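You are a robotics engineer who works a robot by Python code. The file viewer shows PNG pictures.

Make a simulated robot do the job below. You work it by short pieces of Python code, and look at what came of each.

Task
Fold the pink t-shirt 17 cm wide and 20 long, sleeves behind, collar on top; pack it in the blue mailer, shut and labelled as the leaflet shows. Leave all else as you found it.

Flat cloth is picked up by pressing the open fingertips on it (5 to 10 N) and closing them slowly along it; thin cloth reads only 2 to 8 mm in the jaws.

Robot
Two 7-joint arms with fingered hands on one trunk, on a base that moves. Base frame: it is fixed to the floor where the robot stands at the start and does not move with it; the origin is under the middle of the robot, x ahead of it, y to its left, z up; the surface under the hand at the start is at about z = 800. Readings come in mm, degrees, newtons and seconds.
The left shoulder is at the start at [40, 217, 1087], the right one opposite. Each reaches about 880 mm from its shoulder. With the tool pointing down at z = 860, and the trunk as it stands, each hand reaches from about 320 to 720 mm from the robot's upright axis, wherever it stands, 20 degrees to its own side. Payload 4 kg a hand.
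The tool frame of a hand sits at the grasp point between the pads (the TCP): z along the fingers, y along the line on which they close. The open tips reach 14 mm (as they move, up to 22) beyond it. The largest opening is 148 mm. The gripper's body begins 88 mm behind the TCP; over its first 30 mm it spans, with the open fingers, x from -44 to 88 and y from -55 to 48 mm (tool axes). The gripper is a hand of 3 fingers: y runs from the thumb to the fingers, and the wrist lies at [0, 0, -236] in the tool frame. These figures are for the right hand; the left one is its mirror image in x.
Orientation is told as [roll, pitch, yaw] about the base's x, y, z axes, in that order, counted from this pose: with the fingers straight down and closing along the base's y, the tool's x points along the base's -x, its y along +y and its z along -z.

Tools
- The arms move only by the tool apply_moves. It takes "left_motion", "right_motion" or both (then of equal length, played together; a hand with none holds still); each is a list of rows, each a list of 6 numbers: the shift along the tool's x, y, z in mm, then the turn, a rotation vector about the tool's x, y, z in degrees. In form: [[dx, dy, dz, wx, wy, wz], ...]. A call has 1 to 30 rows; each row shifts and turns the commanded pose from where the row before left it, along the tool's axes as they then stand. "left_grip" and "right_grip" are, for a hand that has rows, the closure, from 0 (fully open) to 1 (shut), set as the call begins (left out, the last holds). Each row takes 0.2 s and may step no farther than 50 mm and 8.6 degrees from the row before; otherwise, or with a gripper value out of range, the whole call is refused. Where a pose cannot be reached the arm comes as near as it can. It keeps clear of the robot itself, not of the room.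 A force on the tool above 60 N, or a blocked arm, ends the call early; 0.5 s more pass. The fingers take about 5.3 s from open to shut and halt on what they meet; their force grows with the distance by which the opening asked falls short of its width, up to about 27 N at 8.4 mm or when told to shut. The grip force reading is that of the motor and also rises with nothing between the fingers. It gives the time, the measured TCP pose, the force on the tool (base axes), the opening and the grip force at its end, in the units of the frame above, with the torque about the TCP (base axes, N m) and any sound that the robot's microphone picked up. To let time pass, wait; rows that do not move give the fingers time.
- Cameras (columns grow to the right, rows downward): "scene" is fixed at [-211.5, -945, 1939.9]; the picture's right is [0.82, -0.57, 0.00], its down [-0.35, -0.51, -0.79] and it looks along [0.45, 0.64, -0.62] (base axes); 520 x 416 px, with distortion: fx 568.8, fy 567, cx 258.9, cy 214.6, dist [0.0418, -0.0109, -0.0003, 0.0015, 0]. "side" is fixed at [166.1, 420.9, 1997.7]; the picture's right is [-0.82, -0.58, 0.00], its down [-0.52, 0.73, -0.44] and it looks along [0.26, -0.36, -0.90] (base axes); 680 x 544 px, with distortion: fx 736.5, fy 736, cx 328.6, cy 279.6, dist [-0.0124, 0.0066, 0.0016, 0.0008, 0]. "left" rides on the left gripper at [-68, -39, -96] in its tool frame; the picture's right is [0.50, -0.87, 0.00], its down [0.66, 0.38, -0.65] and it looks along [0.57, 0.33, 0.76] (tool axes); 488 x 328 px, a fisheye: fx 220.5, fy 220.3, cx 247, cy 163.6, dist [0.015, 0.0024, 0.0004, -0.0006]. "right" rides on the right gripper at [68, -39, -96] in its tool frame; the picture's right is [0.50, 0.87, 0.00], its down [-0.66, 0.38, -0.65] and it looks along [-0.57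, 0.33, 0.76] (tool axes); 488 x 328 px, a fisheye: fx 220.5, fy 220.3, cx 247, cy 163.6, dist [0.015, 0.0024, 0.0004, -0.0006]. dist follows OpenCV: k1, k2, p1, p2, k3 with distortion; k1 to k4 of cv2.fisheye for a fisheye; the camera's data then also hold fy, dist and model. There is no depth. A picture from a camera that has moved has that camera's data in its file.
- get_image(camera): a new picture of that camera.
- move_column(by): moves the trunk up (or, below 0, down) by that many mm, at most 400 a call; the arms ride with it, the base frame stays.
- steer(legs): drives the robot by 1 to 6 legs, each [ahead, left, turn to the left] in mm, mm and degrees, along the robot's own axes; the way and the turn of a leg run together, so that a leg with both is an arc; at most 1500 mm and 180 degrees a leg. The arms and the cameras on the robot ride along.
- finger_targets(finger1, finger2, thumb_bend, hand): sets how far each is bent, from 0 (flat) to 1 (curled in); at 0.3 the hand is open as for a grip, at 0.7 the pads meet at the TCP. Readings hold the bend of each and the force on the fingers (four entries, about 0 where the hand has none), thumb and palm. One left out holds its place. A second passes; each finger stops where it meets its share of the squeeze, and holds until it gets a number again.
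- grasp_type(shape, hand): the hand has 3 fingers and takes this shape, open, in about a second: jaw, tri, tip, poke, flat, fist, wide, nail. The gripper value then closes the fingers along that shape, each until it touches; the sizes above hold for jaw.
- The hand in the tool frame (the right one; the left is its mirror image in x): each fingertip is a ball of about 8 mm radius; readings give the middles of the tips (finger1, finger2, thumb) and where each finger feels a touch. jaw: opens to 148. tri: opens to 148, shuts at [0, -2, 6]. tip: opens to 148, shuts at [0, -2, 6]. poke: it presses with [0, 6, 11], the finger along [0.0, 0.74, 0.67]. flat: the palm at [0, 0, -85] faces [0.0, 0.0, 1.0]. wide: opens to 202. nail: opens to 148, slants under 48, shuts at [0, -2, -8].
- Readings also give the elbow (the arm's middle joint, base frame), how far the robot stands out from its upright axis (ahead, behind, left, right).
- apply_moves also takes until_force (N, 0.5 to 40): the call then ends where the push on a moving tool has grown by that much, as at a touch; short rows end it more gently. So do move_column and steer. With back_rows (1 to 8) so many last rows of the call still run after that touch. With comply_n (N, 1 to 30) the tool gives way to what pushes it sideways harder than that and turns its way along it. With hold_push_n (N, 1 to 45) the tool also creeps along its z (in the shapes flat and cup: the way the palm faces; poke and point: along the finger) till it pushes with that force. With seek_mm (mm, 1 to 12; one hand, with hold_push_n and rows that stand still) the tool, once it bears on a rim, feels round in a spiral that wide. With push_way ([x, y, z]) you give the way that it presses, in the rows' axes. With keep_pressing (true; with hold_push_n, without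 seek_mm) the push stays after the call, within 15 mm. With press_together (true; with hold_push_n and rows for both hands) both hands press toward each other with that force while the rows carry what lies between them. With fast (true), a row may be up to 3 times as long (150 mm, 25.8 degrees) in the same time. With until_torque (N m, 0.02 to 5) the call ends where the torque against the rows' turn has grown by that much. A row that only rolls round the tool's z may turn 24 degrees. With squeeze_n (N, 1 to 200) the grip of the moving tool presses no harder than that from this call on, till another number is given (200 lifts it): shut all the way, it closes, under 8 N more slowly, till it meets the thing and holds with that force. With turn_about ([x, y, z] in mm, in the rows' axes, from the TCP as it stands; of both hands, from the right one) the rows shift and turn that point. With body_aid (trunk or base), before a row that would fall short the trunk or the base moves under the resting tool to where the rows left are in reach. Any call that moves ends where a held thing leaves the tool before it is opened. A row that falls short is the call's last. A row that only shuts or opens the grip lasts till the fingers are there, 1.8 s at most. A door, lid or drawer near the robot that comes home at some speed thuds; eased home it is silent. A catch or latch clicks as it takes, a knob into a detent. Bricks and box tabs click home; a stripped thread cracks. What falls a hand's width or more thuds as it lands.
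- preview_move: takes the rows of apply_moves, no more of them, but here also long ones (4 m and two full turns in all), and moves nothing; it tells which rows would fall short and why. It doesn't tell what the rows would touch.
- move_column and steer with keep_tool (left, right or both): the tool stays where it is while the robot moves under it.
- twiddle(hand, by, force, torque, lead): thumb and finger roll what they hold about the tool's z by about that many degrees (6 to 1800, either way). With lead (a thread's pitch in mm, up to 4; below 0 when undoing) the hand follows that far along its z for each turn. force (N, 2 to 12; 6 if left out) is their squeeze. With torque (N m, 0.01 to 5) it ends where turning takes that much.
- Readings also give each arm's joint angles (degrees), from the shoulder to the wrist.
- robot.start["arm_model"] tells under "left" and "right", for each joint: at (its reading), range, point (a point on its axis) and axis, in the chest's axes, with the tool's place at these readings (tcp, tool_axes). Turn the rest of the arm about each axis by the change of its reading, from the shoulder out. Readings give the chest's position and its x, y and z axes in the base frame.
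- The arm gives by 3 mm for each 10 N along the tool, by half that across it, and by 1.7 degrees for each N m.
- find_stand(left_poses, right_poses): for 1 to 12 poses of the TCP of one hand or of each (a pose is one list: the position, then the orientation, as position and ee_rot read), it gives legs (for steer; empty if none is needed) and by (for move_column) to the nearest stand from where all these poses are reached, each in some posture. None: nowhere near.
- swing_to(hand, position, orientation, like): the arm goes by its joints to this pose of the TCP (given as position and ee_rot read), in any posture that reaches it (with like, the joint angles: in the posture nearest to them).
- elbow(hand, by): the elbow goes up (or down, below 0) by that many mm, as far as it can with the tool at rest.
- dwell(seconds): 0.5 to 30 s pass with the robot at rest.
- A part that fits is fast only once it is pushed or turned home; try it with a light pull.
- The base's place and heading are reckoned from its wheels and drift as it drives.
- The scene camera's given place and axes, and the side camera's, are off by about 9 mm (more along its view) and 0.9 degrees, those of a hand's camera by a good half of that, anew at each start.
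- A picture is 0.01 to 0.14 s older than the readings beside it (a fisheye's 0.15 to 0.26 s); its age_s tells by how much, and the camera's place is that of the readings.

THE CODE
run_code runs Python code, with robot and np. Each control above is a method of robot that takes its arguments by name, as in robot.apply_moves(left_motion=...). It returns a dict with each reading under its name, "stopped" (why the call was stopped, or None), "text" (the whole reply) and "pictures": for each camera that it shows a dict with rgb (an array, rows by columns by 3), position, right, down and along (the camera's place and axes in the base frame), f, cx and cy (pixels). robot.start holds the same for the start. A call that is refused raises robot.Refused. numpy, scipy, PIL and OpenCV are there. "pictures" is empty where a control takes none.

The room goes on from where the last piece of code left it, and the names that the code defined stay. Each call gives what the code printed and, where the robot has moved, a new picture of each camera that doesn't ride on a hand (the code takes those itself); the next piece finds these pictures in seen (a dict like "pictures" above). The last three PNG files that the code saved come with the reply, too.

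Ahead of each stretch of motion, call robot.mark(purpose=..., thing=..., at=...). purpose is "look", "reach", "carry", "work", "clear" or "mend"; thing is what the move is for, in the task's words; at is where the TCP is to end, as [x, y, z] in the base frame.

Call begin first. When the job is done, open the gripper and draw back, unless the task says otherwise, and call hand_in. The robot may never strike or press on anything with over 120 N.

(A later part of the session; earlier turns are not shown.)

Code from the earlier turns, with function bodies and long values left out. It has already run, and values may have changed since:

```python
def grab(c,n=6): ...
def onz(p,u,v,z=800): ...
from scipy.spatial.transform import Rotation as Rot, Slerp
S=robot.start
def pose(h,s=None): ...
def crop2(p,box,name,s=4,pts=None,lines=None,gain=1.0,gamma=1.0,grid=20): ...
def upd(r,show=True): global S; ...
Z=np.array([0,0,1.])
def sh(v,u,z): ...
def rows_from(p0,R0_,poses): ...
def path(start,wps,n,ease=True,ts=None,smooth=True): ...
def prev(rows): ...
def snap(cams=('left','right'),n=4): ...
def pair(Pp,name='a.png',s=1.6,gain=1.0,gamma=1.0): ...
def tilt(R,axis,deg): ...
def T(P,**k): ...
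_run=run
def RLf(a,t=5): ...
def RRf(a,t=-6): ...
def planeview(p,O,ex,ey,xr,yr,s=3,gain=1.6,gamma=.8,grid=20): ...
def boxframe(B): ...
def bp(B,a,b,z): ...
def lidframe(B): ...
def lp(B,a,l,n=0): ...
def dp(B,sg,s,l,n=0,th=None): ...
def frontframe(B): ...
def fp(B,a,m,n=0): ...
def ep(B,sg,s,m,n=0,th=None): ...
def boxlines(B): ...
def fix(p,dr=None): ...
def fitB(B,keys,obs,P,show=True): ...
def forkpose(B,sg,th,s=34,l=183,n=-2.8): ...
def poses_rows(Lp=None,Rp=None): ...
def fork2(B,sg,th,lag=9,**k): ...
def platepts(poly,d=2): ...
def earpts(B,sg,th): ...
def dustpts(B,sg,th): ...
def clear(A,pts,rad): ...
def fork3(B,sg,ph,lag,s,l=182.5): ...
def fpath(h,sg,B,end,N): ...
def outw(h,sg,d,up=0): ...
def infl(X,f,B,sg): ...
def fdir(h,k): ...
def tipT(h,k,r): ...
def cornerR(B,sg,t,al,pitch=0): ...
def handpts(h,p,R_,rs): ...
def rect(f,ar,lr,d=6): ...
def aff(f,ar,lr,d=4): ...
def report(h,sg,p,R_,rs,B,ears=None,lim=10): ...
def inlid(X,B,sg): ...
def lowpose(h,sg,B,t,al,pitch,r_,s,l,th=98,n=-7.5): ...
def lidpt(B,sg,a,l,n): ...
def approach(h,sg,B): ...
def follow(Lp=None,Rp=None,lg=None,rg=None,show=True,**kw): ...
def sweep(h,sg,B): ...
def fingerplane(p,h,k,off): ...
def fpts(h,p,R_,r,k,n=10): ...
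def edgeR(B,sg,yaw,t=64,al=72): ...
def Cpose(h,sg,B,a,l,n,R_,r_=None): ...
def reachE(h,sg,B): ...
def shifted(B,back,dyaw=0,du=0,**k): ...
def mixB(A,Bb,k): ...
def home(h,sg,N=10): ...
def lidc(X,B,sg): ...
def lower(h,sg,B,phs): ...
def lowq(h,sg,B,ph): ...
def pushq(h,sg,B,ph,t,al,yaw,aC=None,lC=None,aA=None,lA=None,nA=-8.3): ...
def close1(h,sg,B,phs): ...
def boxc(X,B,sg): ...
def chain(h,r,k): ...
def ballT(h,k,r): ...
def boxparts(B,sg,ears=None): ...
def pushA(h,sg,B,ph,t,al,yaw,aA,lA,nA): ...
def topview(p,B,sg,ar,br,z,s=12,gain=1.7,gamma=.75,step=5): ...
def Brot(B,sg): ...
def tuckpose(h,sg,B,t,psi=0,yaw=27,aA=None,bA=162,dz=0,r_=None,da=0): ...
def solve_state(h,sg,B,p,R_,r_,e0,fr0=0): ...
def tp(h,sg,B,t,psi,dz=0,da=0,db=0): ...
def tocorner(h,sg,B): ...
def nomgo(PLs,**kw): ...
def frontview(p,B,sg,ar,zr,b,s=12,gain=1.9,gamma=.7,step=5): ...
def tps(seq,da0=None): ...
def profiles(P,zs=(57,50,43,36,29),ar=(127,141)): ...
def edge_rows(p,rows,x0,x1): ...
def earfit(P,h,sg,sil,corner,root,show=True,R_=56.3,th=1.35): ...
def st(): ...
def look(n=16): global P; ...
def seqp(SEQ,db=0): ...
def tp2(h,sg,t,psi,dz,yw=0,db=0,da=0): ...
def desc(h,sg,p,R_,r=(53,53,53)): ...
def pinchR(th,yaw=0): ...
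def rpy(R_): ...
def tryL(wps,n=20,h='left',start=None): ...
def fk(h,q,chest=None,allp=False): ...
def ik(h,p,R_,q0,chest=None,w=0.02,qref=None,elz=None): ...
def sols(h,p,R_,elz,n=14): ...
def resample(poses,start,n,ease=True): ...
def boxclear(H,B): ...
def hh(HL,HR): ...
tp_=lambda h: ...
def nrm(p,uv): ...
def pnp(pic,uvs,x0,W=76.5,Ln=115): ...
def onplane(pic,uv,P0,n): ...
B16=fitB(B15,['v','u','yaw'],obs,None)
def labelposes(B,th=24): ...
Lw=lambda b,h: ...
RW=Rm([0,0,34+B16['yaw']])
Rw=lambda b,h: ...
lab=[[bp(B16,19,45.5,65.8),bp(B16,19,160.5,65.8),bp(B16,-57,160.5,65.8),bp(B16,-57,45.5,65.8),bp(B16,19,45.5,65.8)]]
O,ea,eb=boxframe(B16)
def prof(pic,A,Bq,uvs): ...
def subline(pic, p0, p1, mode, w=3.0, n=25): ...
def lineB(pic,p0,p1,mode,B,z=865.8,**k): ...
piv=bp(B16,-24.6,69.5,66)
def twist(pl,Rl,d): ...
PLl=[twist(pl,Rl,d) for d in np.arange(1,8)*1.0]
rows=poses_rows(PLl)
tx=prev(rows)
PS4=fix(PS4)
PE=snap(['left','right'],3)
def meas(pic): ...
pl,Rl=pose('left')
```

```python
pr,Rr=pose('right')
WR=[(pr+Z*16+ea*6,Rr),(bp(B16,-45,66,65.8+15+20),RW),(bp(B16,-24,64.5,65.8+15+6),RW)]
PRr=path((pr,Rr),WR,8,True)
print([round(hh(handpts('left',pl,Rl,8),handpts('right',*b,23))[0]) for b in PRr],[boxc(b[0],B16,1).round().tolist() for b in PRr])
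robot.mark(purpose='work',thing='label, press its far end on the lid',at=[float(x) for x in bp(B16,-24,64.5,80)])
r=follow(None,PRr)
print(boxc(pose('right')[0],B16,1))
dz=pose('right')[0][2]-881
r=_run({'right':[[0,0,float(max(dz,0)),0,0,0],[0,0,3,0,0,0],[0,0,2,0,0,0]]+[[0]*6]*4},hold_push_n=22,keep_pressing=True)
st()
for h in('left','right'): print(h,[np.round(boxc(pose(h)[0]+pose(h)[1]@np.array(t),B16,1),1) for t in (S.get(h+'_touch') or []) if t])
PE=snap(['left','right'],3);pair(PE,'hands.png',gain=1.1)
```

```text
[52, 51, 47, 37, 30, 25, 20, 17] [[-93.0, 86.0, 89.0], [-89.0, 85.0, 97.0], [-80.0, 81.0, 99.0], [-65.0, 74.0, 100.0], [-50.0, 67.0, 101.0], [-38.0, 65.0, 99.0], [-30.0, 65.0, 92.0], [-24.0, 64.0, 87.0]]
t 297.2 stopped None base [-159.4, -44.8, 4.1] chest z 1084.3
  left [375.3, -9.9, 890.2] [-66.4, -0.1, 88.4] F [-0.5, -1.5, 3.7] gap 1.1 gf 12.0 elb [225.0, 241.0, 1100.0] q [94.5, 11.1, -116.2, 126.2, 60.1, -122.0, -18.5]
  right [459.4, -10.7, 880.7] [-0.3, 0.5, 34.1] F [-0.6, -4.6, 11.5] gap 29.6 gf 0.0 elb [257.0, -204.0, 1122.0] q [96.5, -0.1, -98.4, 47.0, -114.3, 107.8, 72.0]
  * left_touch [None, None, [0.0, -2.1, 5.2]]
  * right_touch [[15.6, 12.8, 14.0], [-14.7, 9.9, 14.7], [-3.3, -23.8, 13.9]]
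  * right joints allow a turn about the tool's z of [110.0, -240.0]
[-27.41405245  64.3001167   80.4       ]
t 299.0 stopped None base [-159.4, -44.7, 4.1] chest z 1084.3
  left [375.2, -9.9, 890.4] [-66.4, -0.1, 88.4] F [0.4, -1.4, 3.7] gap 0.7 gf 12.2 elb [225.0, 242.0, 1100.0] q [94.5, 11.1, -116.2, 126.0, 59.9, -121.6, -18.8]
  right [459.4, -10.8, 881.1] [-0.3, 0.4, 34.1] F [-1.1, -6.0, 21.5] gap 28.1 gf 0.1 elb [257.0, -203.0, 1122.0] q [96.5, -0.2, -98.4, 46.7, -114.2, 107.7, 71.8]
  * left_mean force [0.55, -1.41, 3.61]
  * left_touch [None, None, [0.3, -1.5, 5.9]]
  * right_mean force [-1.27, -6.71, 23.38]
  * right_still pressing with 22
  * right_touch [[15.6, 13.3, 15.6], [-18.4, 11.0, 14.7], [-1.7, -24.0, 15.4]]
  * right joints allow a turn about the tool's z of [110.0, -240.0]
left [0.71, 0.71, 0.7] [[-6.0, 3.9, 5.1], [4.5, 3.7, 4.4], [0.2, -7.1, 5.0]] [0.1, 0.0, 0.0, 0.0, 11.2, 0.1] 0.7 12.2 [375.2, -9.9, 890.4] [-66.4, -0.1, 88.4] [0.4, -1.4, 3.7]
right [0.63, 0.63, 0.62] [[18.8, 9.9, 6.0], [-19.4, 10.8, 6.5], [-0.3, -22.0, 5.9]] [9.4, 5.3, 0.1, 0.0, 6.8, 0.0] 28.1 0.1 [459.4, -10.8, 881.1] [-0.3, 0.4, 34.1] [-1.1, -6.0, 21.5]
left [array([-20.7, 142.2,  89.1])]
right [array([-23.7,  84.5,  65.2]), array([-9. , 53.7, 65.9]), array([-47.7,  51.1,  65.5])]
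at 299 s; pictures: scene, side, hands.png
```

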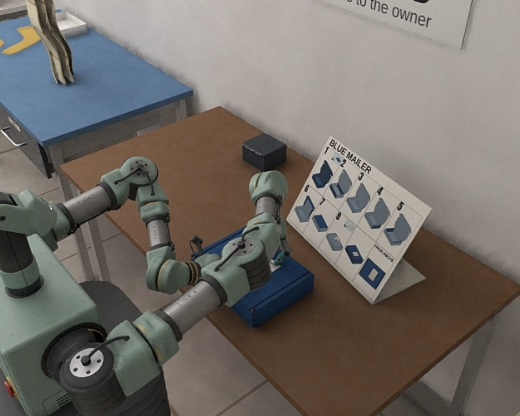

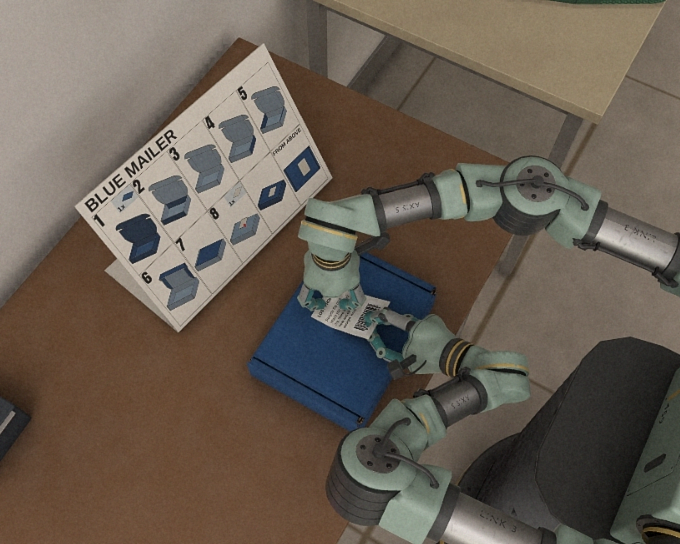

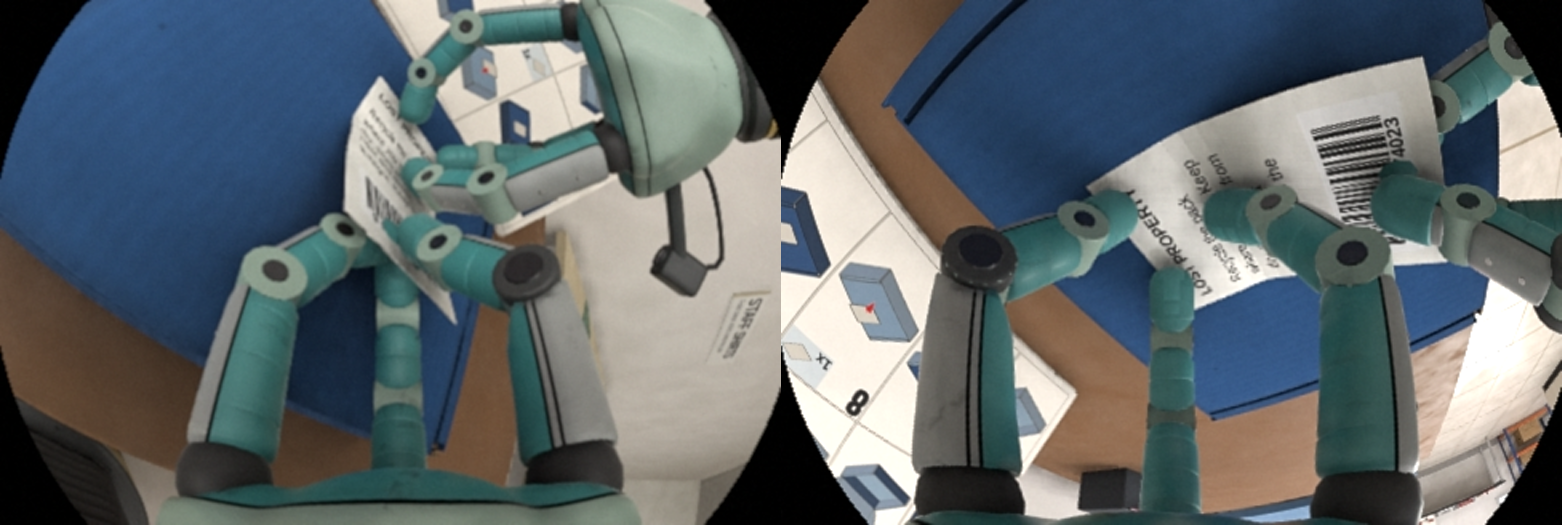

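```python
p,R_=pose('left')
robot.mark(purpose='clear',thing='label, let go of its near end',at=[float(x) for x in p+36*eb+2*Z])
r=upd(robot.finger_targets(hand='left',thumb_bend=0.66));st()
PE=snap(['left','right'],2);pair(PE,'hands.png',gain=1.1)
```

```text
t 301.3 stopped None base [-159.4, -44.8, 4.1] chest z 1084.3
  left [374.5, -9.4, 890.2] [-66.4, -0.2, 88.4] F [-1.1, -3.4, 3.1] gap 1.5 gf 0.4 elb [225.0, 242.0, 1100.0] q [94.5, 11.2, -116.3, 126.1, 59.8, -121.6, -18.8]
  right [459.8, -10.2, 881.1] [-0.2, 0.2, 34.1] F [-1.6, -4.9, 22.5] gap 28.1 gf 0.2 elb [257.0, -203.0, 1121.0] q [96.4, -0.2, -98.3, 46.4, -114.2, 107.5, 71.7]
  * left_mean force [-0.07, -2.07, 2.57]
  * left_touch [None, None, [-0.2, -10.3, 4.1]]
  * right_mean force [-1.41, -5.77, 21.44]
  * right_still pressing with 22
  * right_touch [[19.2, 10.3, 14.8], [-17.4, 8.8, 14.7], [-1.6, -23.6, 15.1]]
left [0.72, 0.73, 0.64] [[-6.2, -1.7, 2.3], [4.3, -2.6, 2.9], [-0.4, -16.5, 4.2]] [0.1, 0.0, 0.1, 0.0, 0.8, 0.1] 1.5 0.4 [374.5, -9.4, 890.2] [-66.4, -0.2, 88.4] [-1.1, -3.4, 3.1]
right [0.63, 0.63, 0.62] [[19.1, 11.8, 5.9], [-17.5, 11.6, 6.2], [-0.3, -22.0, 5.9]] [3.8, 9.1, 0.0, 0.1, 9.4, 0.0] 28.1 0.2 [459.8, -10.2, 881.1] [-0.2, 0.2, 34.1] [-1.6, -4.9, 22.5]
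at 302 s; pictures: scene, side, hands.png
```

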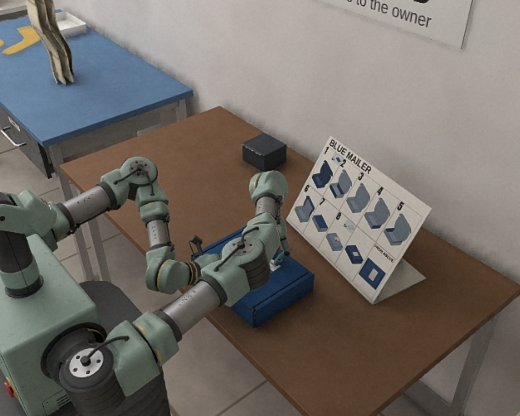

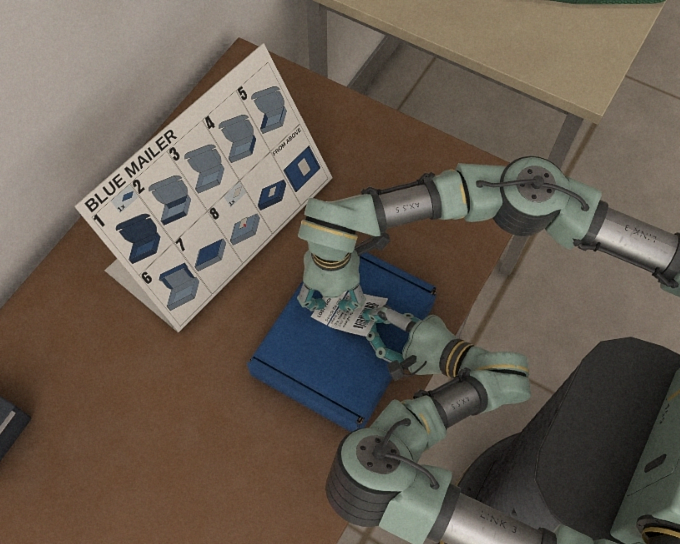

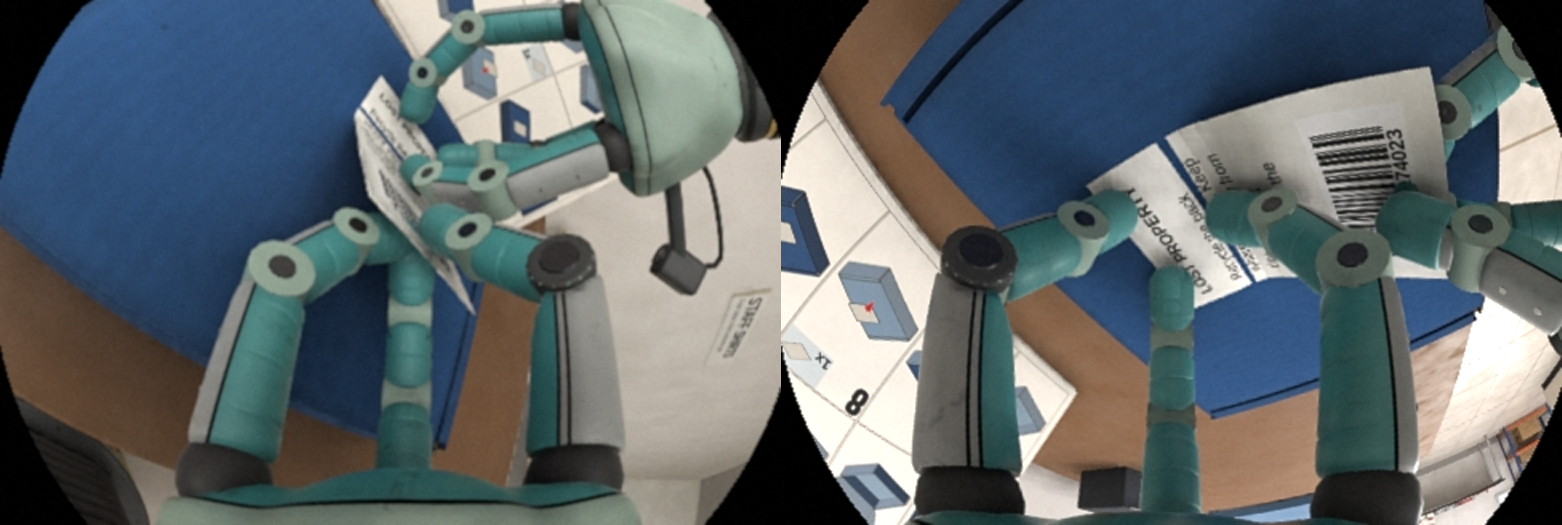

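```python
PE=snap(['left','right'],6)
crop2(PE['right'],(180,40,340,210),'c.png',7,gain=1.2,gamma=.75,grid=20)
crop2(PE['left'],(200,35,320,205),'a.png',7,gain=1.3,gamma=.75,grid=20)
PS4=grab('side',6);PS4['cam']='side';PS4=fix(PS4)
crop2(PS4,(295,275,405,355),'b.png',10,gain=1.4,gamma=.7,grid=20)
```

```text
at 302 s; pictures: c.png, a.png, b.png
```

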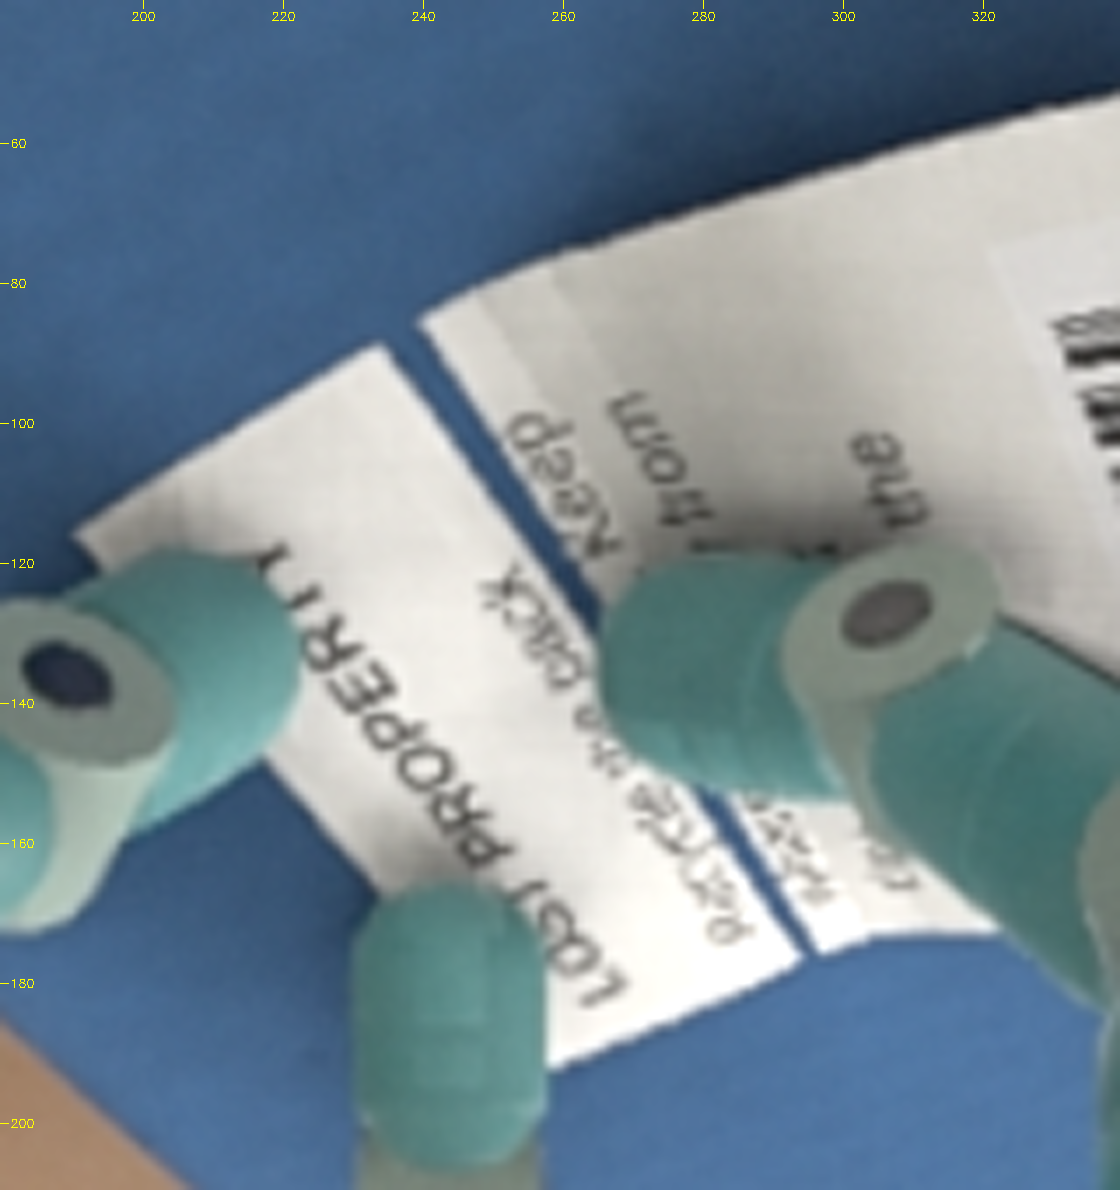

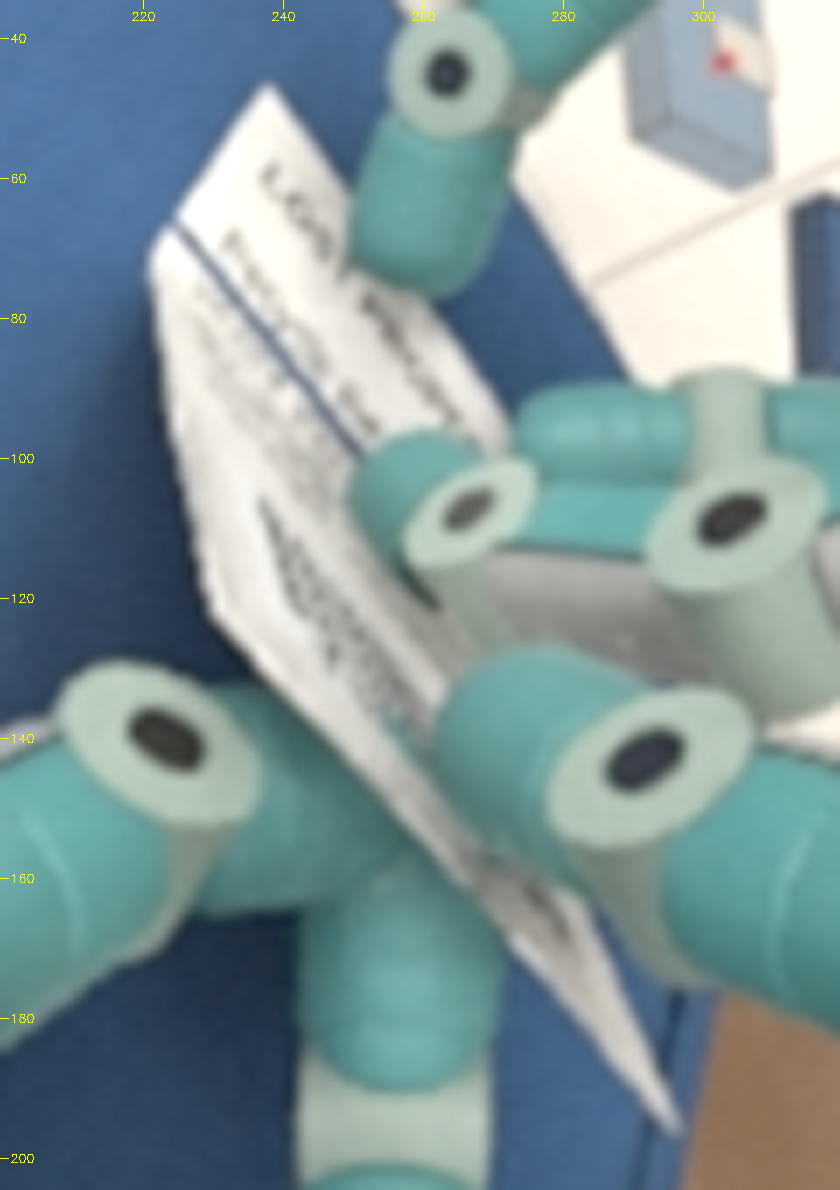

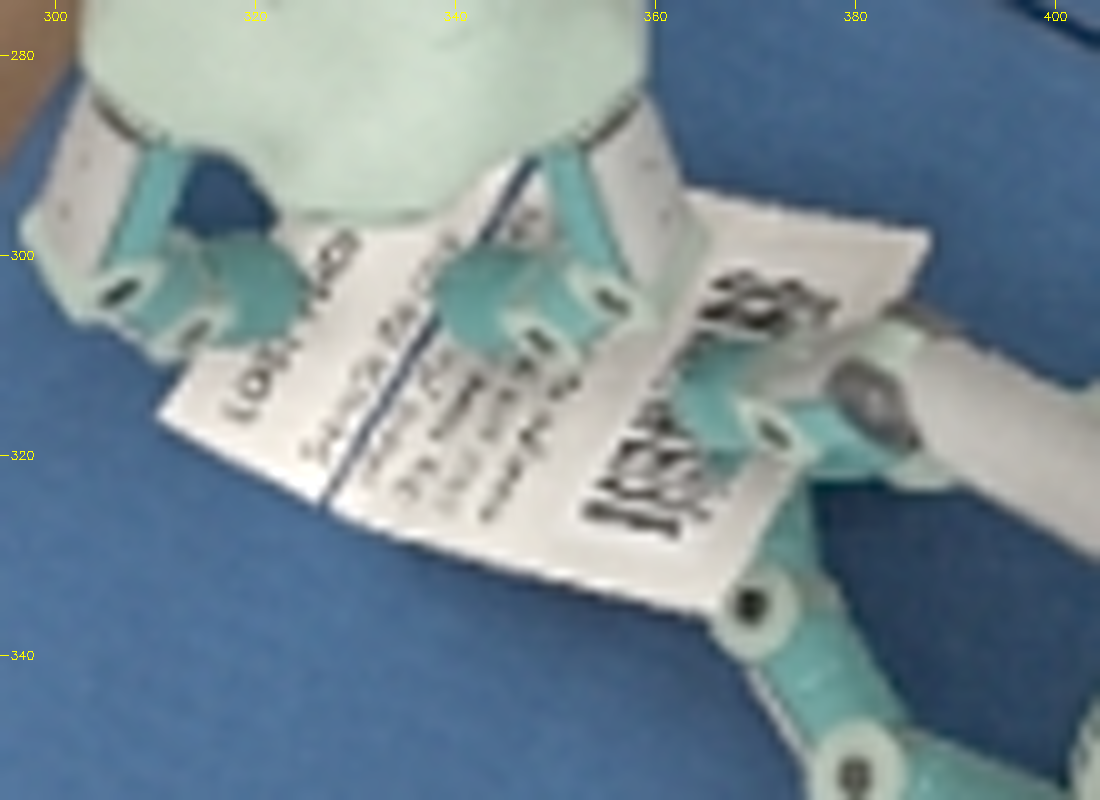

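```python
r=upd(robot.finger_targets(hand='left',finger1=0.70,finger2=0.70,thumb_bend=0.645));st()
p,R_=pose('left')
steps=[(1.5,-.5),(2,-.5),(2.5,0),(3,0),(4,0),(5,0),(6,0),(6,.5),(6,1)]
rows={'left':[[*map(float,R_.T@(eb*b+Z*z)),0,0,0] for b,z in steps]}
tx=prev(rows);assert 'every row' in tx,tx
r=_run(rows,until_force=9)
st()
PE=snap(['left','right'],3);pair(PE,'hands.png',gain=1.1)
PS4=grab('side',6);PS4['cam']='side';PS4=fix(PS4)
crop2(PS4,(275,255,415,375),'b.png',8,lines=lab,gain=1.4,gamma=.7,grid=20)
```

```text
t 302.5 stopped None base [-159.4, -44.7, 4.1] chest z 1084.3
  left [374.5, -8.8, 890.2] [-66.4, -0.2, 88.4] F [-1.1, -2.5, 3.3] gap 10.0 gf 0.0 elb [225.0, 242.9, 1100.0] q [94.5, 11.3, -116.3, 126.1, 59.8, -121.6, -18.8]
  right [459.7, -10.0, 881.2] [-0.2, 0.2, 34.1] F [-1.7, -5.0, 22.6] gap 27.8 gf 0.0 elb [257.0, -203.0, 1121.0] q [96.4, -0.3, -98.3, 46.4, -114.2, 107.5, 71.7]
  * left_mean force [-1.33, -2.9, 3.38]
  * right_mean force [-1.7, -4.96, 22.53]
  * right_still pressing with 22
  * right_touch [[18.2, 10.9, 14.7], [-17.5, 9.5, 14.2], [-2.5, -23.9, 14.9]]
left [0.7, 0.7, 0.64] [[-7.1, 3.2, 5.5], [8.1, 4.8, 6.5], [0.4, -20.0, 6.2]] [0.0, 0.0, 0.0, 0.1, 0.0, 0.0] 10.0 0.0 [374.5, -8.8, 890.2] [-66.4, -0.2, 88.4] [-1.1, -2.5, 3.3]
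right [0.63, 0.63, 0.62] [[19.1, 11.8, 5.9], [-17.5, 11.6, 6.2], [-0.3, -22.0, 5.9]] [5.9, 9.1, 0.0, 0.1, 7.7, 0.1] 27.8 0.0 [459.7, -10.0, 881.2] [-0.2, 0.2, 34.1] [-1.7, -5.0, 22.6]
t 305.0 stopped None base [-159.4, -44.7, 4.1] chest z 1084.3
  left [338.8, -11.8, 891.3] [-66.4, -0.1, 88.4] F [-0.1, -2.4, 3.4] gap 9.6 gf 0.0 elb [227.0, 231.0, 1090.0] q [92.8, 9.4, -115.4, 132.1, 68.6, -135.1, -8.3]
  right [459.7, -9.4, 881.2] [0.0, 0.2, 34.1] F [-1.2, -3.9, 22.4] gap 28.9 gf 0.0 elb [257.0, -203.0, 1121.0] q [96.3, -0.2, -98.2, 46.3, -114.1, 107.5, 71.7]
  * right_still pressing with 22
  * right_touch [[17.5, 11.0, 14.8], [-19.0, 9.5, 14.9], [-1.8, -23.9, 15.1]]
  * left joints allow a turn about the tool's z of [190.0, -240.0]
left [0.7, 0.7, 0.64] [[-7.1, 3.2, 5.5], [8.1, 4.8, 6.5], [0.9, -19.5, 6.3]] [0.0, 0.0, 0.0, 0.0, 0.0, 0.0] 9.6 0.0 [338.8, -11.8, 891.3] [-66.4, -0.1, 88.4] [-0.1, -2.4, 3.4]
right [0.62, 0.62, 0.62] [[20.0, 11.1, 5.6], [-20.8, 11.2, 5.7], [-0.3, -22.0, 5.9]] [6.9, 10.9, 0.0, 0.0, 4.8, 0.1] 28.9 0.0 [459.7, -9.4, 881.2] [0.0, 0.2, 34.1] [-1.2, -3.9, 22.4]
at 305 s; pictures: scene, side, hands.png, b.png
```

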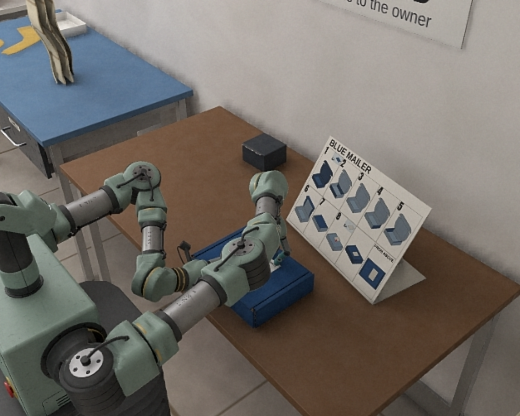

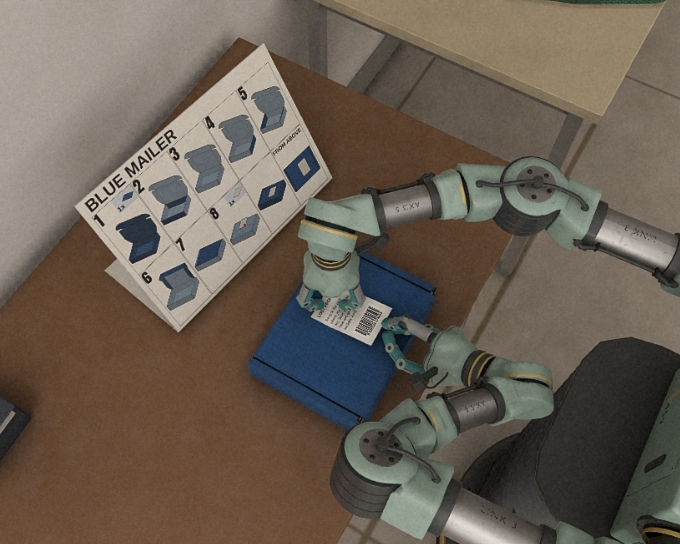

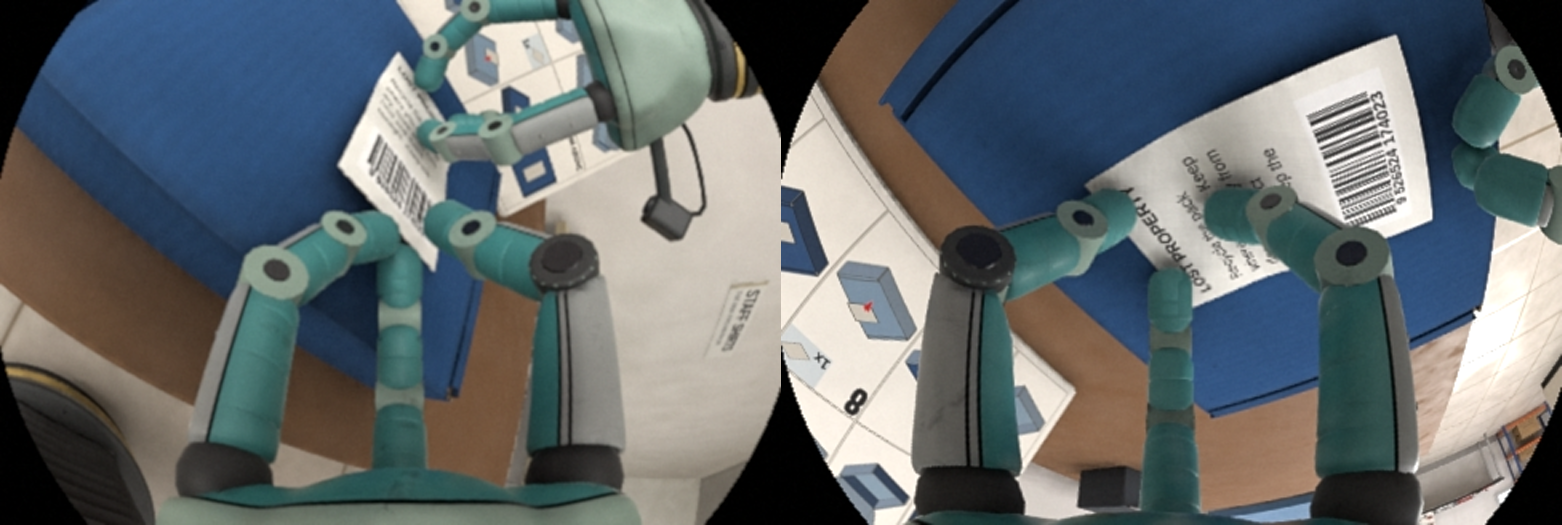

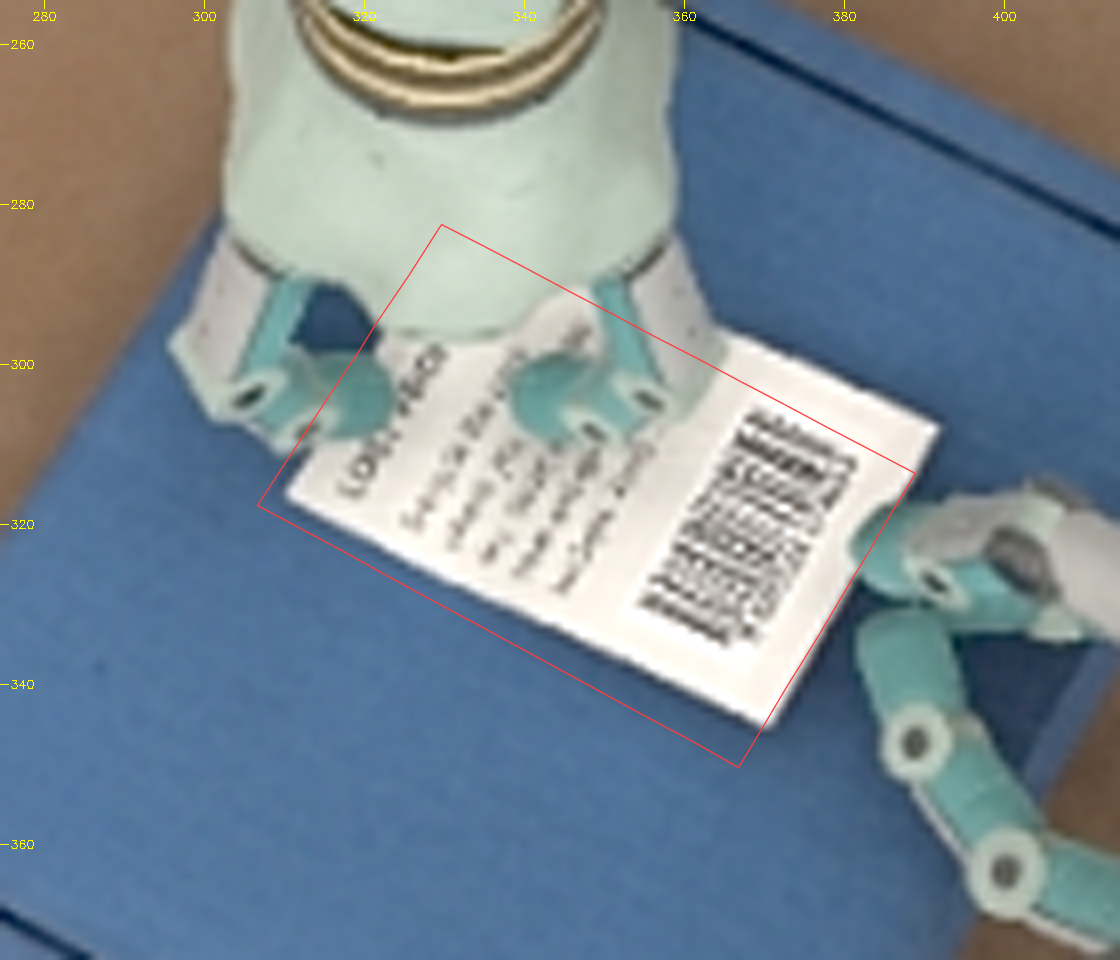

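```python
pl,Rl=pose('left');pr,Rr=pose('right');N=12
Lend=(sh(-205,-70,1000),pinchR(24,0))
PLl=path((pl,Rl),[(pl+Z*38+ea*35+eb*12,Rl),Lend],N,True,ts=[0,.28,1])
def hop(db,da=0,dn=11.0):
    # rows from the commanded pose, which lies about dn mm below the lid while pressing
    st_=[(0,0,7),(0,0,dn-7+6),(db*.12,da*.3,6),(db*.33,da*.4,1),(db*.33,da*.3,-1),(db*.17,0,-5),(db*.05,0,-5)]
    return [[*map(float,Rr.T@(eb*b+ea*a+Z*z)),0,0,0] for b,a,z in st_]
hp=hop(37.3);rowsR=[[0]*6]*2+hp+[[0]*6]*(N-2-len(hp))
q=pr-Z*11
for a,rw in zip(PLl,rowsR):
    q=q+Rr@np.array(rw[:3]);print(boxc(a[0],B16,1).round(),boxc(q,B16,1).round(),round(hh(handpts('left',*a,25),handpts('right',q,Rr,23))[0]),round(boxclear(handpts('left',*a,20),B16)))
rows={'left':rows_from(pl,Rl,PLl),'right':rowsR};tx=prev(rows);print(tx);assert 'every row' in tx
robot.mark(purpose='work',thing='label, press its middle on the lid',at=[float(x) for x in bp(B16,-24,101.5,80)])
r=_run(rows,0.0,None)
print(boxc(pose('right')[0],B16,1))
if not r['stopped']:
    r=_run({'right':[[0,0,3,0,0,0]]*4+[[0]*6]*4},hold_push_n=24,keep_pressing=True)
    st();print([np.round(boxc(pose('right')[0]+pose('right')[1]@np.array(t),B16,1),1) for t in (S.get('right_touch') or []) if t])
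PE=snap(['left','right'],2);pair(PE,'hands.png',gain=1.1)
```

```text
[-15. 187.  98.] [-26.  64.  70.] 38 11
[ -8. 190. 107.] [-26.  64.  70.] 44 21
[  3. 193. 118.] [-26.  64.  77.] 52 32
[ 18. 197. 130.] [-26.  64.  87.] 62 43
[ 38. 200. 142.] [-26.  68.  93.] 74 55
[ 64. 204. 154.] [-26.  81.  94.] 81 67
[ 94. 206. 165.] [-26.  93.  93.] 97 79
[128. 209. 176.] [-26.  99.  88.] 116 89
[163. 210. 184.] [-26. 101.  83.] 142 98
[195. 211. 191.] [-26. 101.  83.] 170 109
[223. 212. 196.] [-26. 101.  83.] 193 122
[243. 212. 200.] [-26. 101.  83.] 212 134
left hand would fall short: row 6, 7, 8, 9, 10, 11, 12 (row 6: joint 4 at its end (1 is at the shoulder); short by 24.0 mm and 1.0 degrees; the last pose is in reach with the trunk moved by -150.0 mm; with body_aid the robot looks for a place from which the rows are in reach)
left fingertips at the last pose, as now bent (base frame): [[294.0, 254.0, 994.0], [295.0, 239.0, 994.0], [303.0, 248.0, 1015.0]]
right fingertips at the last pose, as now bent (base frame): [[400.0, -13.0, 877.0], [432.0, 9.0, 876.0], [434.0, -30.0, 876.0]]
Traceback (most recent call last):
  File "code166", line 12, in <module>
    rows={'left':rows_from(pl,Rl,PLl),'right':rowsR};tx=prev(rows);print(tx);assert 'every row' in tx
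                                                                                    ^^^^^^^^^^^^^^^^^
AssertionError
at 305 s; pictures: scene, side
```

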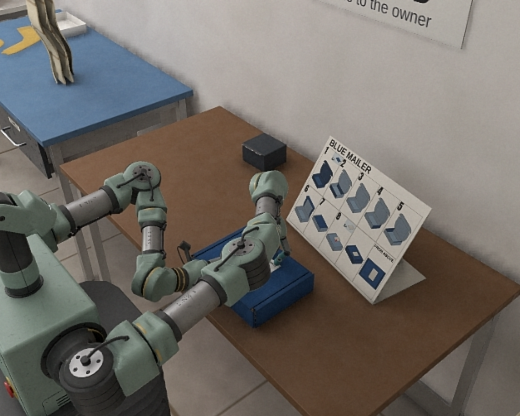

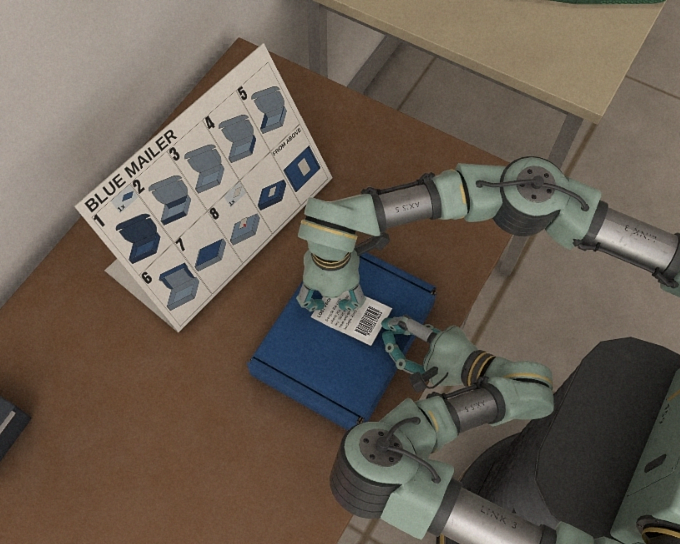

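```python
Lend=(sh(-125,-80,990),pinchR(38,-12))
PLl=path((pl,Rl),[(pl+Z*36+ea*45+eb*2,pinchR(28,-7)),Lend],N,True,ts=[0,.3,1])
hp=hop(37.3,1.0);rowsR=[[0]*6]*3+hp+[[0]*6]*(N-3-len(hp))
q=pr-Z*11
for i,(a,rw) in enumerate(zip(PLl,rowsR)):
    q=q+Rr@np.array(rw[:3]);print(boxc(a[0],B16,1).round(),boxc(q,B16,1).round(),round(hh(handpts('left',*a,[8+3*i,8+3*i,20+3*i]),handpts('right',q,Rr,23))[0]),round(boxclear(handpts('left',*a,11+3*i),B16)))
rows={'left':rows_from(pl,Rl,PLl),'right':rowsR};tx=prev(rows);print(tx);assert 'every row' in tx
robot.mark(purpose='work',thing='label, press its middle on the lid',at=[float(x) for x in bp(B16,-24,101.5,80)])
r=_run(rows,0.0,None)
print(boxc(pose('right')[0],B16,1))
if not r['stopped']:
    r=_run({'right':[[0,0,3,0,0,0]]*4+[[0]*6]*4},hold_push_n=24,keep_pressing=True)
    st();print([np.round(boxc(pose('right')[0]+pose('right')[1]@np.array(t),B16,1),1) for t in (S.get('right_touch') or []) if t])
PE=snap(['left','right'],2);pair(PE,'hands.png',gain=1.1)
```

```text
[-13. 186.  97.] [-26.  64.  70.] 39 14
[ -5. 187. 105.] [-26.  64.  70.] 42 21
[  7. 187. 115.] [-26.  64.  70.] 48 30
[ 24. 187. 126.] [-26.  64.  77.] 56 39
[ 45. 184. 136.] [-26.  64.  87.] 65 49
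[ 70. 180. 147.] [-26.  68.  93.] 71 58
[ 99. 173. 158.] [-25.  81.  94.] 81 67
[131. 165. 167.] [-25.  93.  93.] 100 75
[161. 156. 175.] [-25.  99.  88.] 118 82
[190. 147. 182.] [-25. 101.  83.] 138 89
[214. 139. 186.] [-25. 101.  83.] 157 99
[233. 132. 190.] [-25. 101.  83.] 172 108
every row is in reach
left fingertips at the last pose, as now bent (base frame): [[374.0, 249.0, 983.0], [372.0, 234.0, 983.0], [387.0, 240.0, 1001.0]]
right fingertips at the last pose, as now bent (base frame): [[400.0, -12.0, 877.0], [432.0, 10.0, 876.0], [434.0, -29.0, 876.0]]
t 308.7 stopped None base [-159.4, -44.7, 4.1] chest z 1084.2
  left [371.1, 243.1, 988.9] [-51.9, 0.3, 82.0] F [-0.8, -2.4, 3.0] gap 147.6 gf 0.1 elb [23.0, 497.0, 1149.0] q [111.9, 63.1, -105.9, 130.2, 71.8, -69.9, -92.3]
  right [421.6, -9.9, 883.2] [0.0, 0.7, 34.3] F [0.0, 0.0, 0.4] gap 27.8 gf 0.0 elb [260.0, -240.0, 1128.0] q [97.2, 5.6, -96.7, 63.5, -114.9, 107.2, 82.9]
  * left joints allow a turn about the tool's z of [80.0, -270.0]
  * right joints allow a turn about the tool's z of [110.0, -250.0]
[-23.53157554 101.9087111   82.9       ]
t 310.9 stopped None base [-159.5, -44.6, 4.1] chest z 1084.4
  left [369.1, 242.9, 990.0] [-52.0, 0.3, 82.1] F [-0.2, -2.7, 2.7] gap 147.6 gf 0.1 elb [25.0, 496.0, 1149.0] q [111.7, 62.8, -106.0, 129.9, 71.8, -69.8, -92.3]
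  right [420.9, -7.3, 880.0] [-0.2, 0.0, 34.4] F [-0.4, 2.4, 30.2] gap 24.1 gf 0.0 elb [260.0, -239.0, 1124.0] q [96.6, 5.5, -96.5, 63.4, -115.3, 106.1, 83.4]
  * left_mean force [-0.55, -2.18, 2.74]
  * right_mean force [0.79, -1.15, 24.16]
  * right_still pressing with 24
  * right_touch [[13.5, 9.3, 13.9], [-14.0, 9.1, 13.6], [0.3, -17.8, 14.0]]
  * right joints allow a turn about the tool's z of [110.0, -250.0]
left [0.3, 0.3, 0.3] [[-70.8, 40.8, 6.4], [71.1, 40.7, 6.4], [0.4, -82.4, 5.6]] [0.1, 0.0, 0.0, 0.1, 0.0, 0.0] 147.6 0.1 [369.1, 242.9, 990.0] [-52.0, 0.3, 82.1] [-0.2, -2.7, 2.7]
right [0.65, 0.65, 0.64] [[16.3, 8.8, 4.6], [-16.6, 8.7, 5.3], [-0.2, -17.0, 5.2]] [7.5, 7.5, 0.1, 0.0, 15.2, 0.0] 24.1 0.0 [420.9, -7.3, 880.0] [-0.2, 0.0, 34.4] [-0.4, 2.4, 30.2]
[array([-19.5, 118.7,  65.8]), array([-6.1, 94.7, 66.1]), array([-36.5,  93.8,  65.8])]
at 311 s; pictures: scene, side, hands.png
```

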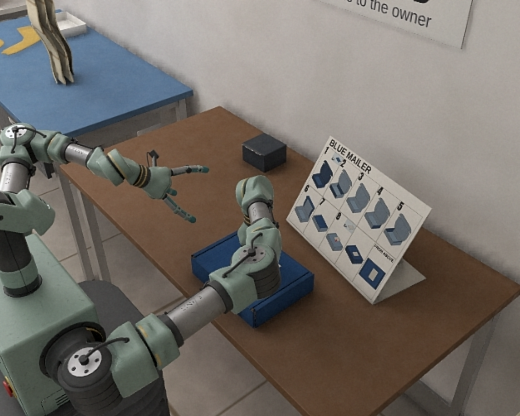

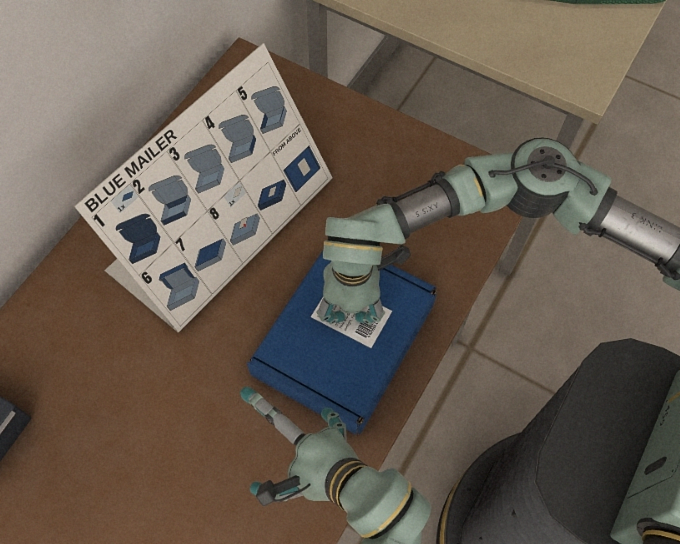

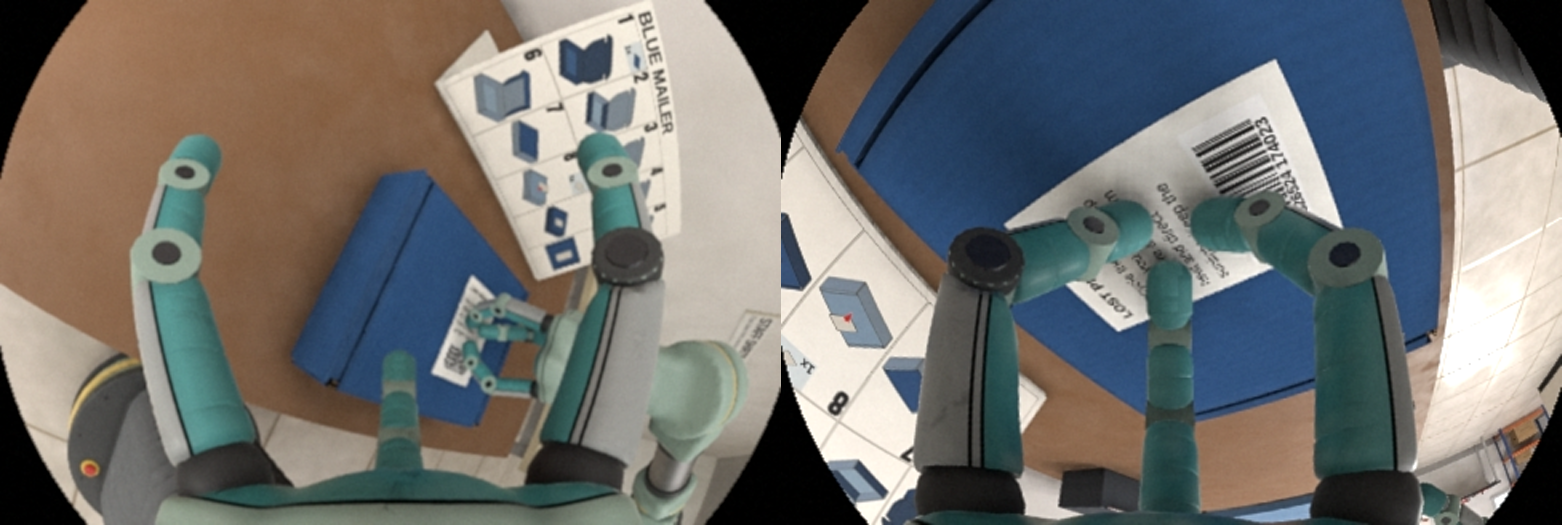

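```python
def cmdp(h):
    tx=robot.preview_move(**{h+'_motion':[[0]*6]})['text'];q=np.array(eval(tx.split(h+' fingertips at the last pose, as now bent (base frame): ')[1].split('\n')[0]))
    return q.mean(0)-pose(h)[1]@np.array(S[h+'_fingertips']).mean(0)
def dab(b0,grip=None,a0=-23.5):
    c=cmdp('right');Rr=pose('right')[1];tg=bp(B16,a0,b0,65.8+15+1.5);d=tg-c;d[2]=0
    zs=[c[2]+6,884,890,891,889,885,tg[2]];fs=[0,0,.15,.5,.85,1,1]
    ps=[(np.r_[(c+d*f)[:2],z],Rr) for z,f in zip(zs,fs)]
    robot.mark(purpose='work',thing='label, press it on the lid',at=[float(x) for x in tg-Z*2])
    r=_run({'right':rows_from(c,Rr,ps)},None,grip,False);assert not r['stopped'],r['stopped']
    r=_run({'right':[[0,0,3,0,0,0]]*4+[[0]*6]*4},hold_push_n=22,keep_pressing=True,show=False)
    print(r['t'],r['stopped'],S['right_ft_force'],S['right_finger forces'],[np.round(boxc(pose('right')[0]+pose('right')[1]@np.array(t),B16,1),1) for t in (S.get('right_touch') or []) if t])
dab(117,0.70)
dab(161)
PE=snap(['left','right'],2);pair(PE,'hands.png',gain=1.1)
```

```text
315.1 None [-1.0, -1.6, 22.4] [6.6, 8.6, 0.0, 0.1, 7.2, 0.0] [array([-22. , 146.1,  65.3]), array([ 0.8, 99.7, 66.1]), array([-50. ,  99.5,  65.9])]
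319.6 None [-1.4, -0.8, 21.3] [3.9, 10.4, 0.1, 0.0, 6.9, 0.0] [array([-21.7, 189.8,  65.8]), array([  2.3, 145.9,  65.7]), array([-50.4, 144.1,  66.1])]
at 320 s; pictures: scene, side, hands.png
```

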